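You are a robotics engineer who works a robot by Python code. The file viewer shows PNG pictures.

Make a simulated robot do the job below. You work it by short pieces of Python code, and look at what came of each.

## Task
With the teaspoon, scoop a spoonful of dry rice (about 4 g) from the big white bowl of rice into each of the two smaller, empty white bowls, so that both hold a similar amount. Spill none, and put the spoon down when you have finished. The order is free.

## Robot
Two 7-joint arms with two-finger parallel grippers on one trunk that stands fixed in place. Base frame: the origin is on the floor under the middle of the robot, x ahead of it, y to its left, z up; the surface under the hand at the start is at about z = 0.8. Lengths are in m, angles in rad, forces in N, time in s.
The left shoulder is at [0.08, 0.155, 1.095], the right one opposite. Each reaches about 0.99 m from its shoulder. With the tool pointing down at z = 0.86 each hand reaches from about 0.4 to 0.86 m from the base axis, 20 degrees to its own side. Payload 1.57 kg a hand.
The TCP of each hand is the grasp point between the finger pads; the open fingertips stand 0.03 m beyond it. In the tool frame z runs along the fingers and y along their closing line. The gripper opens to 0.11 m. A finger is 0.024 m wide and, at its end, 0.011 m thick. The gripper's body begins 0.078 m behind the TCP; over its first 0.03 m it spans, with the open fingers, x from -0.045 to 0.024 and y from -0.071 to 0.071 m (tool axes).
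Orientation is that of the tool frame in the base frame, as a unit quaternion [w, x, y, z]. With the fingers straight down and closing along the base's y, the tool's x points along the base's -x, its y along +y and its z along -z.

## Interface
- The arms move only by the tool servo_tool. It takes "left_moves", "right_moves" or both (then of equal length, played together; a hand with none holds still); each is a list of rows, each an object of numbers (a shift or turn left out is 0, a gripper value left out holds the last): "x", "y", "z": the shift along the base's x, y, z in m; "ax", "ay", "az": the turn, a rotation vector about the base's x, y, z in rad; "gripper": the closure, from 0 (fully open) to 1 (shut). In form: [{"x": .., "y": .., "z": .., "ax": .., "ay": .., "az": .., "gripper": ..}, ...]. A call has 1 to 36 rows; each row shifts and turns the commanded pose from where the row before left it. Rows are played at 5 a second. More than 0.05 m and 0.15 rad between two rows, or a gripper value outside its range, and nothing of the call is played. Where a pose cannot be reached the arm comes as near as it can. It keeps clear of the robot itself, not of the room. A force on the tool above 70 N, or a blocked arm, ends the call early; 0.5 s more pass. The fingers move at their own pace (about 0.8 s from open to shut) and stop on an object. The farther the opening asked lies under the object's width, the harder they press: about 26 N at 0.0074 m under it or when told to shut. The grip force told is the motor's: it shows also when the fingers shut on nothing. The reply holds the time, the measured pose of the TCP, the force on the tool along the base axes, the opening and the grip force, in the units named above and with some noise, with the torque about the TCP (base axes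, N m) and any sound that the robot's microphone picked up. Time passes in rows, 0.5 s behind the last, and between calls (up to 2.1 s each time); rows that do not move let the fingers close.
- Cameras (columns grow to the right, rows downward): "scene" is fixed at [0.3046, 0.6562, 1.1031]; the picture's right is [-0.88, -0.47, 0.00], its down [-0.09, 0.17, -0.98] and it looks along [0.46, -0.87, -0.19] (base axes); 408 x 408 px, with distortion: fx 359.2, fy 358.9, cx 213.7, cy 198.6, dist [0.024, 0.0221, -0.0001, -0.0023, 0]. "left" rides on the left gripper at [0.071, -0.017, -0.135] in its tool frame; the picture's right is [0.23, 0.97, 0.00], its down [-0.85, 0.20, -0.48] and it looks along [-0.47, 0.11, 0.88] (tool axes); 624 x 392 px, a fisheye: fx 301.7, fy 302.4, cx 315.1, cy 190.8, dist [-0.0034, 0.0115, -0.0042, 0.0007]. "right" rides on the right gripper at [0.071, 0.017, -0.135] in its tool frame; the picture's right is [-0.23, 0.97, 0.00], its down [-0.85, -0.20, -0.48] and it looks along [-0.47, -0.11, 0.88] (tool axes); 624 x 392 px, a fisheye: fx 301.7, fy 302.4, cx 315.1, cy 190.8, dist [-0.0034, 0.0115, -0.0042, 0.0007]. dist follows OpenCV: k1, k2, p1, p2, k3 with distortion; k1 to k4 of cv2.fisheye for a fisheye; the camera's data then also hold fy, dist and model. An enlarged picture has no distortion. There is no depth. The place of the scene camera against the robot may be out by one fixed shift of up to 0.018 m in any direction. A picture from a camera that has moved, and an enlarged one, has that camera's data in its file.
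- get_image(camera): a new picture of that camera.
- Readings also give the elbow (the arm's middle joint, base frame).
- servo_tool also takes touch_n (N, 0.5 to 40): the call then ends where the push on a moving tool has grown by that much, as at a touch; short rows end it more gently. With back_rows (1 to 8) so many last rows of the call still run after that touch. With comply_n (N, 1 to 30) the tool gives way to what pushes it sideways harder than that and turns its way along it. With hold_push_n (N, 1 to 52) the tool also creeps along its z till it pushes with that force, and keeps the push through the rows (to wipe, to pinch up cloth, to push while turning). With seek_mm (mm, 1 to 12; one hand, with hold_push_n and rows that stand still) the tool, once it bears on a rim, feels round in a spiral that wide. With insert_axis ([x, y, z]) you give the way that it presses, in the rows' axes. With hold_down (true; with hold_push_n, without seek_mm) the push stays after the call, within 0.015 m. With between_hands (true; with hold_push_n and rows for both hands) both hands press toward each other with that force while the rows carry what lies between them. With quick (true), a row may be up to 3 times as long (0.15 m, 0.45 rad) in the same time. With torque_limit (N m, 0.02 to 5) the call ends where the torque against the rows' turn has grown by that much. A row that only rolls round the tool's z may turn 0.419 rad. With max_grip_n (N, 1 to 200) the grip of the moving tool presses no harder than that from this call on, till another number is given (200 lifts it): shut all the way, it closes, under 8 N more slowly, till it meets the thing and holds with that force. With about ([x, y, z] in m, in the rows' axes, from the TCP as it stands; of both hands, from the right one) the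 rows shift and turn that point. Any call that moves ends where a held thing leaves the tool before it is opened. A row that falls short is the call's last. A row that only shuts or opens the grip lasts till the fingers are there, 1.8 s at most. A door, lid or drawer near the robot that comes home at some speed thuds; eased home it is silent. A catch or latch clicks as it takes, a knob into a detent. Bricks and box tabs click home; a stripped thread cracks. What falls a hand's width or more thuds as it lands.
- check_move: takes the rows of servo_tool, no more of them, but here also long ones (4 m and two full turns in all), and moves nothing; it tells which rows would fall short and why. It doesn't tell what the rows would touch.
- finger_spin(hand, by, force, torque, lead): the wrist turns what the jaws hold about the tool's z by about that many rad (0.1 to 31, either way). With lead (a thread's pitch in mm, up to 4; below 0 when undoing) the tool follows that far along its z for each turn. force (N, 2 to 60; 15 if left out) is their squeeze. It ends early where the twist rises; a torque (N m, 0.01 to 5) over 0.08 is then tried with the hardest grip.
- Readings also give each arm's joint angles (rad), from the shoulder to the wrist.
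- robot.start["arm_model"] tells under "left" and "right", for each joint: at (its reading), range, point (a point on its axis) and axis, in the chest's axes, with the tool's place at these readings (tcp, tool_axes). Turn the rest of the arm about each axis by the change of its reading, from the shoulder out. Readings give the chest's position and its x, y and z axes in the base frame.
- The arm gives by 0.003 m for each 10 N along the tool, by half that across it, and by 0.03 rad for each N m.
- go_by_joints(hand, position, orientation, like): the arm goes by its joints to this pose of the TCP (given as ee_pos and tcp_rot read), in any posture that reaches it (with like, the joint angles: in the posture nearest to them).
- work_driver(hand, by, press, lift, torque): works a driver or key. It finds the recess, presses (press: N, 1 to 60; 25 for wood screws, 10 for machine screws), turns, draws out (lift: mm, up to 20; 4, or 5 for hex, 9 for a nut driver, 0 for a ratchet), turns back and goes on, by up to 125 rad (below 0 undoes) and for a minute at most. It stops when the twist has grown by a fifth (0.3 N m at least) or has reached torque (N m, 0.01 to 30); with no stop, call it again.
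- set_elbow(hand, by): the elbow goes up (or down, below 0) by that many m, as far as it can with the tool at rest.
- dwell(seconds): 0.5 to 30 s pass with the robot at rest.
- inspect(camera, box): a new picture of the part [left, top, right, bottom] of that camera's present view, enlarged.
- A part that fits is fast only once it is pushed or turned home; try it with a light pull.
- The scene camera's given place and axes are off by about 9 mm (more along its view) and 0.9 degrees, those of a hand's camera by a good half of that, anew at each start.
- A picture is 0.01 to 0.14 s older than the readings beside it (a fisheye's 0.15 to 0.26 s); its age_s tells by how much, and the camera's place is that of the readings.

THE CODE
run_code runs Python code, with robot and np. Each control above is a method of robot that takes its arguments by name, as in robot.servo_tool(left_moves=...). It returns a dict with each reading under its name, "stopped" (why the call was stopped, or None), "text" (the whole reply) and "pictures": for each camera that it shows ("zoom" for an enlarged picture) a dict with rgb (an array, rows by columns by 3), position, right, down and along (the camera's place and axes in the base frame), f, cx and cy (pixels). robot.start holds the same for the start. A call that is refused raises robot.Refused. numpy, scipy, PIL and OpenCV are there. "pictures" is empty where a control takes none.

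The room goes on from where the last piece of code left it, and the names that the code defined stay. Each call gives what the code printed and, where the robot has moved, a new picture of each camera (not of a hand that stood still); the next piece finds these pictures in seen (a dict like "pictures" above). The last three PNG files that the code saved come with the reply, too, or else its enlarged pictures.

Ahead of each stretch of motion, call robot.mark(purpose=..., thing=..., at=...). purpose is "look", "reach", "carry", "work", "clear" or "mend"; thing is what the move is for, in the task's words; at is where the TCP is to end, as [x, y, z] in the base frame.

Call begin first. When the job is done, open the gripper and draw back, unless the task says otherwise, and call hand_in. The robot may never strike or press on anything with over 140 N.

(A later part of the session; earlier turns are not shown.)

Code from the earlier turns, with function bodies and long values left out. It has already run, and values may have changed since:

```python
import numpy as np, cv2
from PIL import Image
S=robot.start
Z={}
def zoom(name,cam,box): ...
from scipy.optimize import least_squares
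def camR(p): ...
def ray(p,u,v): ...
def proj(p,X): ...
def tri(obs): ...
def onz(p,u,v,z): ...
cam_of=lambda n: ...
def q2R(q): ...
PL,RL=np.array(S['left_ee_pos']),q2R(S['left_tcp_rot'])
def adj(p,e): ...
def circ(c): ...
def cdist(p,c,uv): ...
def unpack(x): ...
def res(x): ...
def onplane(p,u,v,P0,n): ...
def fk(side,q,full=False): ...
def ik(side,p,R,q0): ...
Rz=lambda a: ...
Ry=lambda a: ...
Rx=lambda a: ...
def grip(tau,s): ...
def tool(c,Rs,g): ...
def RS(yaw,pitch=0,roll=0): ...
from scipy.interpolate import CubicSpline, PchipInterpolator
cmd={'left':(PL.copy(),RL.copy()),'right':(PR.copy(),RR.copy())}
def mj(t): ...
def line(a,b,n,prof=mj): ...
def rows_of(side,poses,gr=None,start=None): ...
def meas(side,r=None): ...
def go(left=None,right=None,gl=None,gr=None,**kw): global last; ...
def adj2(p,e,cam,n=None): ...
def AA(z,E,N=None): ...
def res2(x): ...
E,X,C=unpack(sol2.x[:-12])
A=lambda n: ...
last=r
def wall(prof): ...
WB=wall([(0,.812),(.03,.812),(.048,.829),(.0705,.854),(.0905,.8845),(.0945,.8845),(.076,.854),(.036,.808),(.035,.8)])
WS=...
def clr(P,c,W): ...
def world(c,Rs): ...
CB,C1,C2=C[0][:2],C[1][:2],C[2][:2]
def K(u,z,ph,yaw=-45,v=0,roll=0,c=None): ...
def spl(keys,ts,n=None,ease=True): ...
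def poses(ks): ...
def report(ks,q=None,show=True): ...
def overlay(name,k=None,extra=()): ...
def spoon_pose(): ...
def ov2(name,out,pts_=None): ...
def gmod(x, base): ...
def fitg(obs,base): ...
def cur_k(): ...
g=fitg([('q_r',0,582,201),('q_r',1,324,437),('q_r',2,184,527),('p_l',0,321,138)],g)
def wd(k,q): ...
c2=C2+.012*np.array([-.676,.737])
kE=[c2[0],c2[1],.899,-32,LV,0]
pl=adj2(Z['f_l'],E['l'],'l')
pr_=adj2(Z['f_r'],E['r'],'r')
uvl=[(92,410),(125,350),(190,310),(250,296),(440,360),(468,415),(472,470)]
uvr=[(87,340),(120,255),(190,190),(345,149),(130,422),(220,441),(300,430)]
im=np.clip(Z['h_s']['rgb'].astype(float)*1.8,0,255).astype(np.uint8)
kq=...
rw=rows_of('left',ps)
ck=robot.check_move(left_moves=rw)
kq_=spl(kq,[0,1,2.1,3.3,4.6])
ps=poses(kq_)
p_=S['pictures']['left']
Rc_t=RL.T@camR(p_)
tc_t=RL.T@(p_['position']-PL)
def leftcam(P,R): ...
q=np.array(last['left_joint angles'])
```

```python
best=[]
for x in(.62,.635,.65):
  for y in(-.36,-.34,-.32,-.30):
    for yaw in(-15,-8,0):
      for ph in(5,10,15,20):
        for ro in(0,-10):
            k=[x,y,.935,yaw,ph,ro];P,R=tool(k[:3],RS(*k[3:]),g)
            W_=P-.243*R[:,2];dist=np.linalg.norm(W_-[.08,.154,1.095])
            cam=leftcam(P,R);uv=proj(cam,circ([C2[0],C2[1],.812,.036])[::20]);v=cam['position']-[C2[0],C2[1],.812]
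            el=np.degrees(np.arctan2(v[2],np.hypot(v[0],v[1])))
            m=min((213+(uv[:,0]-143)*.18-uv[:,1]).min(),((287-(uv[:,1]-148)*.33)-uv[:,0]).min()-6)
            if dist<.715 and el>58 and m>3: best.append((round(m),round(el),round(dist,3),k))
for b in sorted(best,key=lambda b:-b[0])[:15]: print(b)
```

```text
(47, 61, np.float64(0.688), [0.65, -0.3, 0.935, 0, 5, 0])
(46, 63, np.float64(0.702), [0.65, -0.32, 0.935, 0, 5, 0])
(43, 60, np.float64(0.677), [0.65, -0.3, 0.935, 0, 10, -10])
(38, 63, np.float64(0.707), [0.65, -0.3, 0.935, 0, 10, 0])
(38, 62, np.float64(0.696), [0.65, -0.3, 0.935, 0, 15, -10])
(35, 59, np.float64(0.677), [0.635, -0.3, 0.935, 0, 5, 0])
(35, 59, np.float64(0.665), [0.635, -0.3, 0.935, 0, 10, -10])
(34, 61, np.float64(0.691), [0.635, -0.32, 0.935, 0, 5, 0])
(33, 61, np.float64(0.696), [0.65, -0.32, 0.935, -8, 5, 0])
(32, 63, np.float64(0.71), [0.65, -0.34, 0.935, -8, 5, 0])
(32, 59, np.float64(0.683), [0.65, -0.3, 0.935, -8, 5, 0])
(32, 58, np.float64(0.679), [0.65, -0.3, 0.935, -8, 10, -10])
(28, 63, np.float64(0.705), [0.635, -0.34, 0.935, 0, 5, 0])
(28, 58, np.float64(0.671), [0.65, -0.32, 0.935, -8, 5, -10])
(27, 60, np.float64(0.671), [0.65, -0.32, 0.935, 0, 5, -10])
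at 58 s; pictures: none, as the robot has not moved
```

```python
kA=list(kq[-1]);kV=[.635,-.335,.935,-6,7,0]
kr=[kA,[kA[0],kA[1]+.012,.90,-4,29,-55],[.622,-.385,.928,-5,16,-24],kV]
fP=CubicSpline([0,.3,.68,1],np.array(kr));ks=fP(mj(np.linspace(0,1,18)[1:]))
q=np.array(last['left_joint angles']);mn=1
for k in ks:
    q,dist,W_,El,ep=wd(k,q);a,b,c=world(k[:3],RS(*k[3:]));m=min(clr(P,C2,WS).min() for P in(a,b,c));mn=min(mn,m)
    print(np.round(k,3),'%.3f'%dist,np.round(W_,2),'clr %.0f bodyz %.3f'%(1e3*m,c[:,2].min()))
ps=poses(ks);rw=rows_of('left',ps);mx=max(np.linalg.norm([r['ax'],r['ay'],r['az']]) for r in rw);print(mx)
ck=robot.check_move(left_moves=rw);print(ck['text'][:300])
if mn>.012 and mx<.15 and 'every row' in ck['text']:
    robot.mark(purpose='carry',thing='teaspoon back to its place on the table',at=[.58,.007,.832])
    r=go(left=ps)
    uv=proj(leftcam(*meas('left')),[C2[0],C2[1],.83])[0]
    zoom('r2_l','left',[int(uv[0])-60,int(uv[1])-60,int(uv[0])+60,int(uv[1])+60]);zoom('h_s','scene',[225,165,305,245])
```

```text
[  0.615  -0.438   0.862  -3.983  39.634 -78.232] 0.632 [ 0.6  -0.18  0.96] clr 23 bodyz 0.844
[  0.614  -0.438   0.866  -3.941  38.593 -76.037] 0.634 [ 0.6  -0.18  0.97] clr 27 bodyz 0.851
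[  0.614  -0.437   0.873  -3.897  36.967 -72.573] 0.638 [ 0.61 -0.19  0.99] clr 31 bodyz 0.861
[  0.614  -0.435   0.881  -3.875  34.846 -67.991] 0.642 [ 0.62 -0.19  1.01] clr 36 bodyz 0.874
[  0.614  -0.432   0.89   -3.898  32.327 -62.459] 0.649 [ 0.62 -0.2   1.04] clr 42 bodyz 0.890
[  0.615  -0.427   0.898  -3.979  29.515 -56.166] 0.656 [ 0.63 -0.21  1.07] clr 47 bodyz 0.908
[  0.615  -0.42    0.907  -4.124  26.521 -49.326] 0.664 [ 0.63 -0.22  1.1 ] clr 53 bodyz 0.927
[  0.617  -0.412   0.914  -4.326  23.458 -42.174] 0.673 [ 0.63 -0.24  1.13] clr 54 bodyz 0.946
[  0.618  -0.402   0.921  -4.571  20.439 -34.955] 0.681 [ 0.62 -0.25  1.15] clr 52 bodyz 0.964
[  0.621  -0.392   0.926  -4.841  17.566 -27.917] 0.688 [ 0.62 -0.27  1.17] clr 51 bodyz 0.981
[  0.623  -0.38    0.929  -5.113  14.932 -21.294] 0.694 [ 0.61 -0.28  1.19] clr 51 bodyz 0.995
[  0.626  -0.369   0.932  -5.368  12.608 -15.295] 0.698 [ 0.6 -0.3  1.2] clr 52 bodyz 1.007
[  0.629  -0.358   0.934  -5.589  10.648 -10.1  ] 0.701 [ 0.6  -0.31  1.2 ] clr 53 bodyz 1.015
[ 0.631 -0.349  0.934 -5.767  9.087 -5.857] 0.703 [ 0.59 -0.32  1.21] clr 56 bodyz 1.022
[ 0.633 -0.342  0.935 -5.895  7.946 -2.685] 0.704 [ 0.59 -0.32  1.21] clr 58 bodyz 1.026
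[ 0.634 -0.337  0.935 -5.973  7.243 -0.694] 0.705 [ 0.58 -0.33  1.21] clr 59 bodyz 1.028
[ 0.635 -0.335  0.935 -6.     7.     0.   ] 0.705 [ 0.58 -0.33  1.21] clr 60 bodyz 1.029
0.13809195543776903
every row is in reach
left err mm [ 1.3 -1.7  0.5] rot [ 0.011  0.002 -0.005]
time_s: 62.0
left_ee_pos: [0.5615, -0.3282, 0.9644]
left_tcp_rot: [-0.046, 0.053, 0.998, 0.006]
left_wrist_force: [0.4, 0.4, 0.0]
left_ft_torque: [0.0, 0.05, -0.01]
left_width: 0.0076
left_grasp_force: 26.1
left_joint angles: [-0.824, 1.121, -0.108, 0.855, 0.037, 1.351, 0.66]
left_elbow: [0.3358, -0.0883, 1.2722]
right_ee_pos: [0.3881, -0.5204, 1.0814]
right_tcp_rot: [0.154, 0.087, 0.984, -0.014]
right_wrist_force: [-0.2, 0.4, -0.2]
right_ft_torque: [-0.02, 0.04, 0.04]
right_width: 0.1101
right_grasp_force: 0.1
right_joint angles: [0.735, 0.051, -0.199, 1.974, 0.19, 0.77, -0.895]
right_elbow: [0.1197, -0.2608, 1.4731]
left joints allow a turn about the tool's z of: [4.014, -2.618]
chest position: [0.084, -0.001, 1.0949]
chest axes: [[1.0, 0.0, -0.0028], [0.0, 1.0, 0.002], [0.0028, -0.002, 1.0]]
r2_l {'position': array([ 0.5019, -0.3388,  1.1072]), 'right': array([-0.1236,  0.992 ,  0.0257]), 'down': array([0.9111, 0.1032, 0.399 ]), 'along': array([ 0.3931,  0.0727, -0.9166]), 'f': 1292.0, 'cx': 853.6, 'cy': 371.3, 'age_s': 0.165, 'rgb': (624, 624, 3)}
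h_s {'position': array([0.3046, 0.6562, 1.1031]), 'right': array([-0.8816, -0.472 ,  0.    ]), 'down': array([-0.0902,  0.1686, -0.9816]), 'along': array([ 0.4633, -0.8653, -0.1912]), 'f': 1829.5, 'cx': -57.3, 'cy': 171.2, 'age_s': 0.046, 'rgb': (408, 408, 3)}
at 62 s; pictures: scene, left, r2_l.png, h_s.png
```

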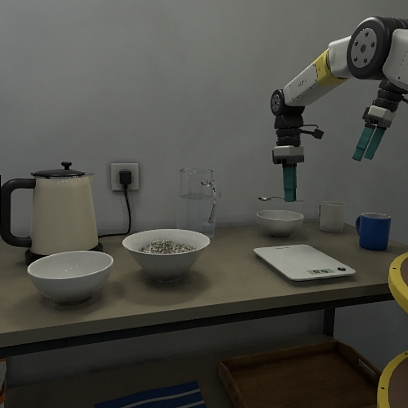

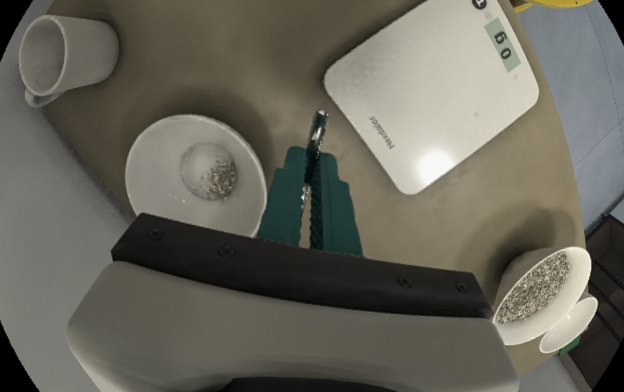

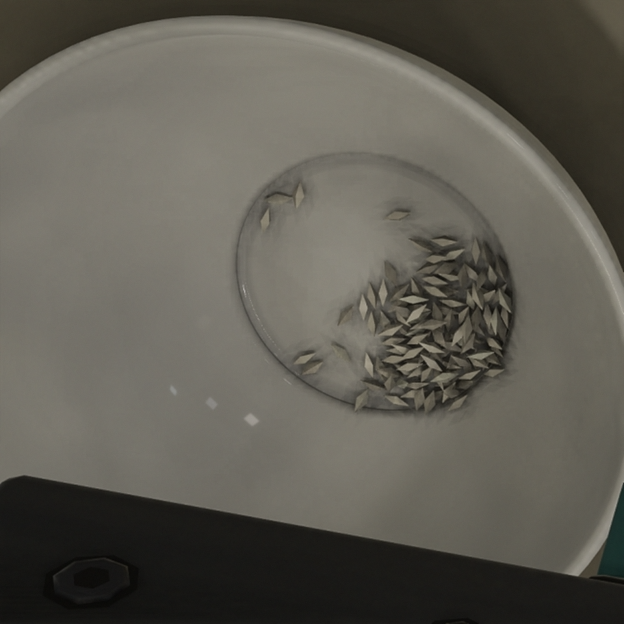

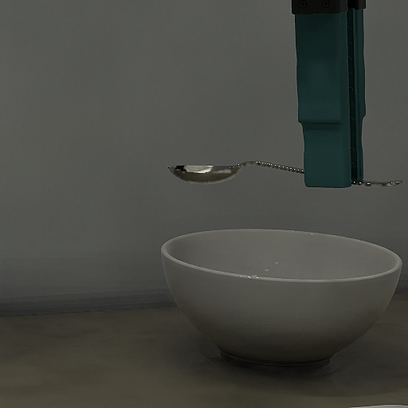

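```python
def rect(p,rgb,c,z=.811,half=.045,n=600):
    a=np.linspace(-half,half,n);Xg,Yg=np.meshgrid(a,a)
    uv=proj(p,np.stack([c[0]+Xg.ravel(),c[1]-Yg.ravel(),np.full(n*n,z)],1)).astype(np.float32)
    return cv2.remap(np.ascontiguousarray(rgb),uv[:,0].reshape(n,n),uv[:,1].reshape(n,n),cv2.INTER_CUBIC)
ims=[]
for nme,c in(('r1_l',C1),('r2_l',C2)):
    im=rect(adj2(Z[nme],E['l'],'l'),Z[nme]['rgb'],c).astype(float);im*=190/np.percentile(im,60);ims.append(np.clip(im,0,255).astype(np.uint8))
    gI=cv2.cvtColor(ims[-1],cv2.COLOR_RGB2GRAY).astype(np.float32)
    sd=np.sqrt(np.maximum(cv2.GaussianBlur(gI**2,(0,0),6)-cv2.GaussianBlur(gI,(0,0),6)**2,0))
    yy,xx=np.mgrid[:600,:600];m=(sd>20)&(np.hypot(xx-300,yy-300)<255)
    print(nme,'covered mm2',m.sum()*(90/600)**2)
Image.fromarray(np.hstack(ims)).save('piles.png')
```

```text
r1_l covered mm2 2118.6225
r2_l covered mm2 1767.9375
at 62 s; pictures: piles.png
```

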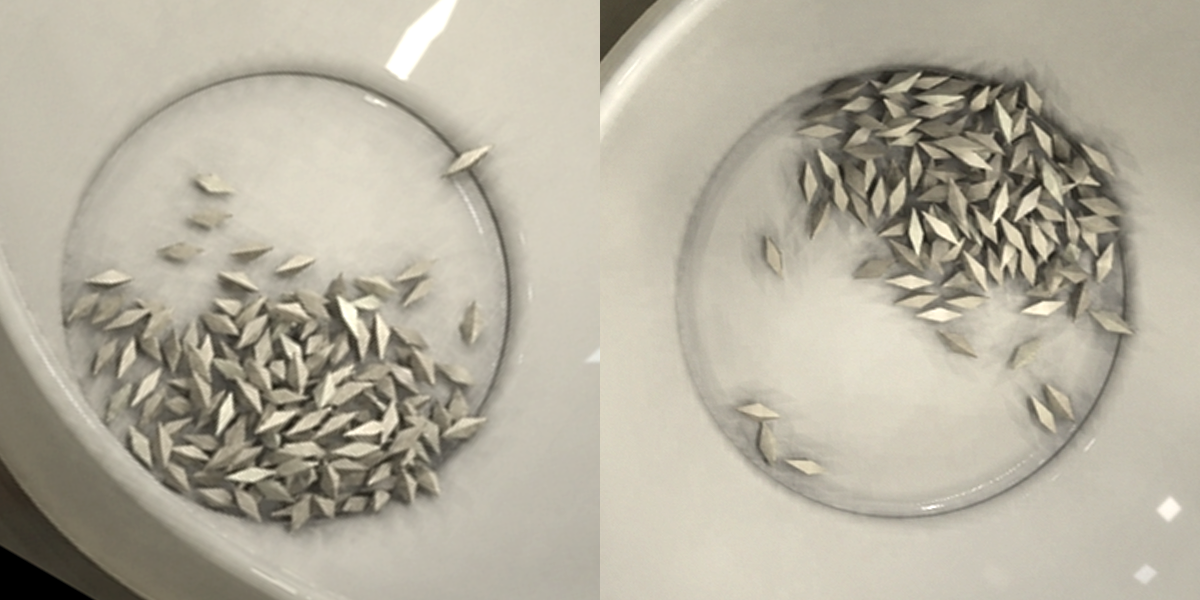

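```python
kD=[.641,-.046,.7995+.012+.006,-36.9,0,0]
kr=[kV,[.630,-.21,.925,-20,4,0],[.632,-.085,.885,-34,1,0],[.639,-.052,.845,-36.7,0,0],kD]
fP=PchipInterpolator([0,.34,.69,.87,1],np.array(kr));ks=fP(mj(np.linspace(0,1,17)[1:]))
print([round(1e3*min(clr(P,CB,WB).min() for P in world(k[:3],RS(*k[3:])))) for k in ks])
a,b,c=world(kD[:3],RS(*kD[3:]));print(a[:,2].min(),b[:,2].min(),c[:,2].min())
ps=poses(ks);rw=rows_of('left',ps);print(max(np.linalg.norm([r['x'],r['y'],r['z']]) for r in rw))
robot.mark(purpose='carry',thing='teaspoon back to its place on the table',at=[float(v) for v in ps[-1][0]-[0,0,.006]])
r=go(left=ps)
p0,Rd=cmd['left']
r=go(left=[(p0-[0,0,.001*i],Rd) for i in range(1,10)],touch_n=2.5)
zoom('g_s','scene',[195,240,265,310])
```

```text
[260, 251, 236, 217, 195, 168, 137, 102, 70, 47, 35, 34, 37, 33, 27, 24]
0.8055 0.8065290634044238 0.9056560126476442
0.043625684252410396
left err mm [ 2.1 -2.   0.6] rot [ 0.006 -0.001  0.   ]
time_s: 65.5
left_ee_pos: [0.5809, -0.0005, 0.8376]
left_tcp_rot: [0.014, 0.315, 0.949, -0.004]
left_wrist_force: [-0.3, 0.3, 0.2]
left_ft_torque: [0.03, 0.02, 0.02]
left_width: 0.0076
left_grasp_force: 26.2
left_joint angles: [-0.335, 0.798, -0.061, 1.829, -0.199, 0.543, -0.18]
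left_elbow: [0.3729, 0.0993, 1.3544]
right_ee_pos: [0.3876, -0.5207, 1.0816]
right_tcp_rot: [0.154, 0.087, 0.984, -0.014]
right_wrist_force: [-0.4, 0.4, -0.5]
right_ft_torque: [0.01, -0.01, 0.03]
right_width: 0.1101
right_grasp_force: 0.2
right_joint angles: [0.738, 0.054, -0.201, 1.972, 0.192, 0.771, -0.901]
right_elbow: [0.1188, -0.2608, 1.4729]
left joints allow a turn about the tool's z of: [3.491, -4.189]
chest position: [0.0836, -0.0016, 1.0946]
chest axes: [[1.0, 0.0, -0.0029], [0.0, 1.0, 0.0011], [0.0029, -0.0011, 1.0]]
left err mm [ 0.6 -2.5  3.1] rot [0.009 0.001 0.   ]
time_s: 68.0
left_ee_pos: [0.5794, -0.001, 0.8311]
left_tcp_rot: [0.013, 0.315, 0.949, -0.003]
left_wrist_force: [-0.2, 0.5, 2.4]
left_ft_torque: [0.08, 0.07, 0.01]
left_width: 0.0076
left_grasp_force: 26.1
left_joint angles: [-0.333, 0.812, -0.061, 1.827, -0.199, 0.531, -0.178]
left_elbow: [0.3755, 0.0938, 1.3492]
right_ee_pos: [0.3877, -0.5207, 1.0815]
right_tcp_rot: [0.154, 0.087, 0.984, -0.014]
right_wrist_force: [0.6, 0.1, 0.0]
right_ft_torque: [0.01, 0.02, -0.01]
right_width: 0.1101
right_grasp_force: 0.1
right_joint angles: [0.738, 0.054, -0.201, 1.972, 0.192, 0.771, -0.901]
right_elbow: [0.1188, -0.2608, 1.4729]
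left joints allow a turn about the tool's z of: [3.491, -4.189]
chest position: [0.0836, -0.0016, 1.0947]
chest axes: [[1.0, 0.0, -0.0028], [0.0, 1.0, 0.0011], [0.0028, -0.0011, 1.0]]
stopped in row 9 (left hand): the force on the tool changed by as much as was asked; the commanded pose now lies on the row's line, as far along as the tool got
g_s {'position': array([0.3046, 0.6562, 1.1031]), 'right': array([-0.8816, -0.472 ,  0.    ]), 'down': array([-0.0902,  0.1686, -0.9816]), 'along': array([ 0.4633, -0.8653, -0.1912]), 'f': 2094.0, 'cx': 108.8, 'cy': -241.2, 'age_s': 0.037, 'rgb': (408, 408, 3)}
at 68 s; pictures: scene, left, g_s.png
```

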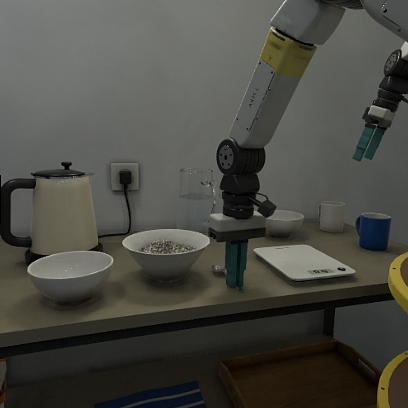

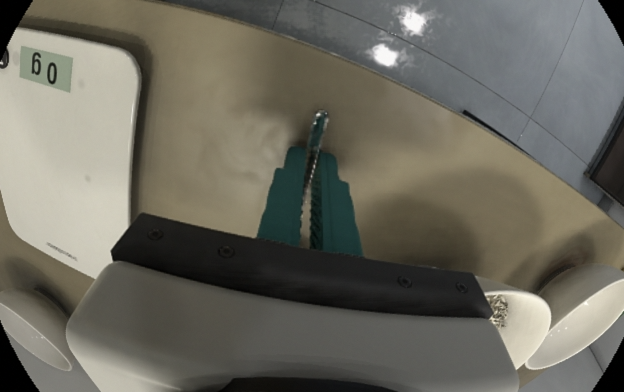

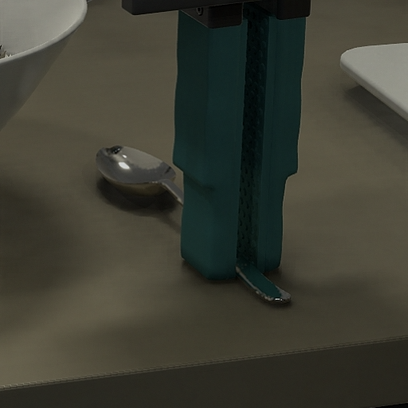

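```python
P,R=cmd['left'];T=(np.array([.57,.0,1.03]),R)
robot.mark(purpose='clear',thing='teaspoon',at=[float(v) for v in T[0]])
ps=[(P,R)]*3+line((P,R),T,10)
gl=[.75,.72,.72,.72,.72,.6,.45,.3,.15,0,0,0,0]
r=go(left=ps,gl=gl)
zoom('t1_s','scene',[10,215,210,335]);zoom('t2_s','scene',[185,200,365,320]);zoom('t_l','left',[130,30,500,290])
```

```text
left err mm [-1.   1.2 -0.5] rot [-0.003 -0.003 -0.004]
time_s: 71.3
left_ee_pos: [0.569, 0.0012, 1.0295]
left_tcp_rot: [0.015, 0.317, 0.948, -0.004]
left_wrist_force: [-0.6, 0.4, -0.1]
left_ft_torque: [0.03, -0.03, 0.0]
left_width: 0.1101
left_grasp_force: 0.1
left_joint angles: [-0.363, 0.468, -0.017, 1.751, -0.168, 0.955, -0.201]
left_elbow: [0.2757, 0.1352, 1.4334]
right_ee_pos: [0.3877, -0.5207, 1.0815]
right_tcp_rot: [0.154, 0.087, 0.984, -0.014]
right_wrist_force: [-0.6, -0.9, 0.7]
right_ft_torque: [-0.02, -0.01, 0.01]
right_width: 0.1101
right_grasp_force: 0.1
right_joint angles: [0.737, 0.054, -0.201, 1.972, 0.192, 0.771, -0.901]
right_elbow: [0.1184, -0.2634, 1.4715]
left joints allow a turn about the tool's z of: [3.491, -4.189]
chest position: [0.0834, -0.0015, 1.0947]
chest axes: [[1.0, 0.0, -0.0026], [0.0, 1.0, 0.001], [0.0026, -0.001, 1.0]]
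t1_s {'position': array([0.3046, 0.6562, 1.1031]), 'right': array([-0.8816, -0.472 ,  0.    ]), 'down': array([-0.0902,  0.1686, -0.9816]), 'along': array([ 0.4633, -0.8653, -0.1912]), 'f': 742.2, 'cx': 415.2, 'cy': 46.6, 'age_s': 0.027, 'rgb': (408, 408, 3)}
t2_s {'position': array([0.3046, 0.6562, 1.1031]), 'right': array([-0.8816, -0.472 ,  0.    ]), 'down': array([-0.0902,  0.1686, -0.9816]), 'along': array([ 0.4633, -0.8653, -0.1912]), 'f': 815.6, 'cx': 65.1, 'cy': 64.8, 'age_s': 0.027, 'rgb': (408, 408, 3)}
t_l {'position': array([0.5   , 0.0328, 1.1638]), 'right': array([ 0.4062,  0.9138, -0.0047]), 'down': array([ 0.7899, -0.3485,  0.5046]), 'along': array([ 0.4594, -0.2087, -0.8634]), 'f': 393.0, 'cx': 312.0, 'cy': 369.9, 'age_s': 0.18, 'rgb': (624, 624, 3)}
at 71 s; pictures: scene, left, t1_s.png, t2_s.png, t_l.png
```

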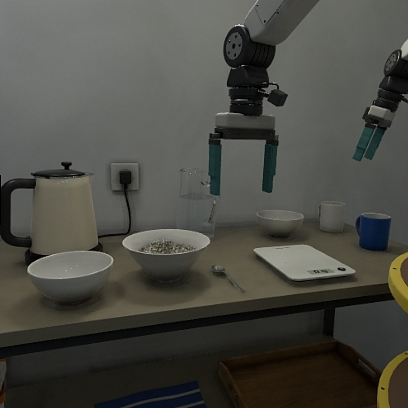

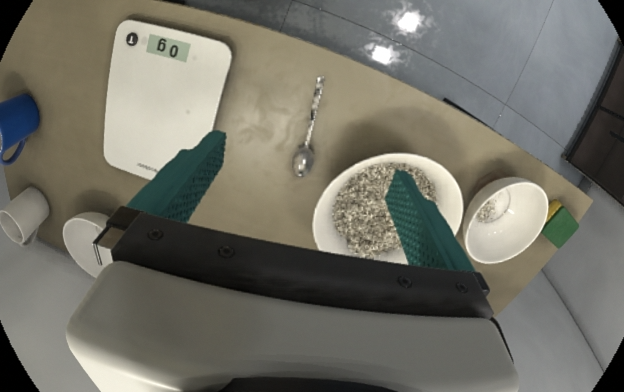

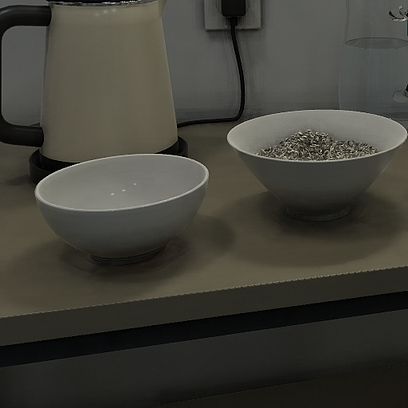

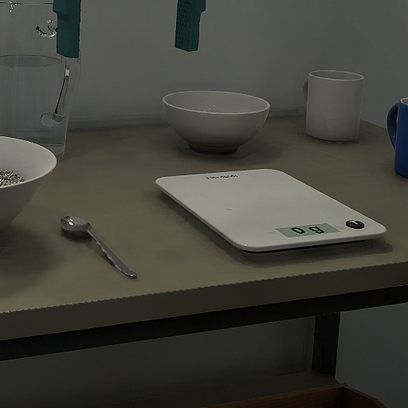

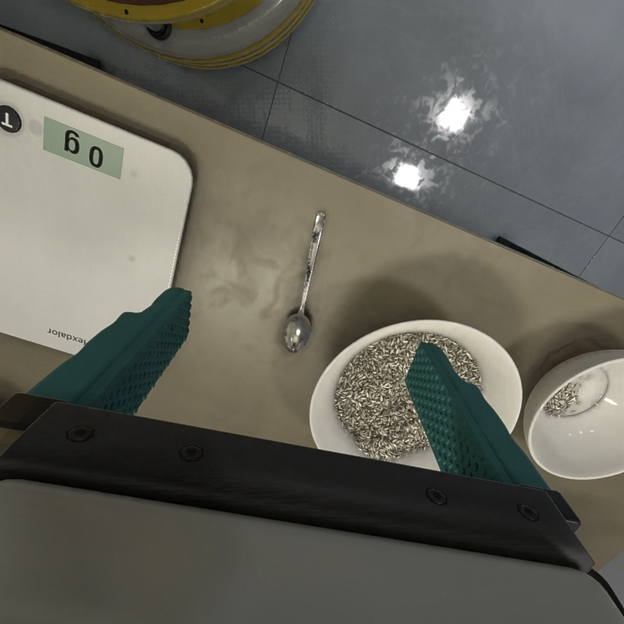

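Request:
hand_in()

```text
Handed in.
```

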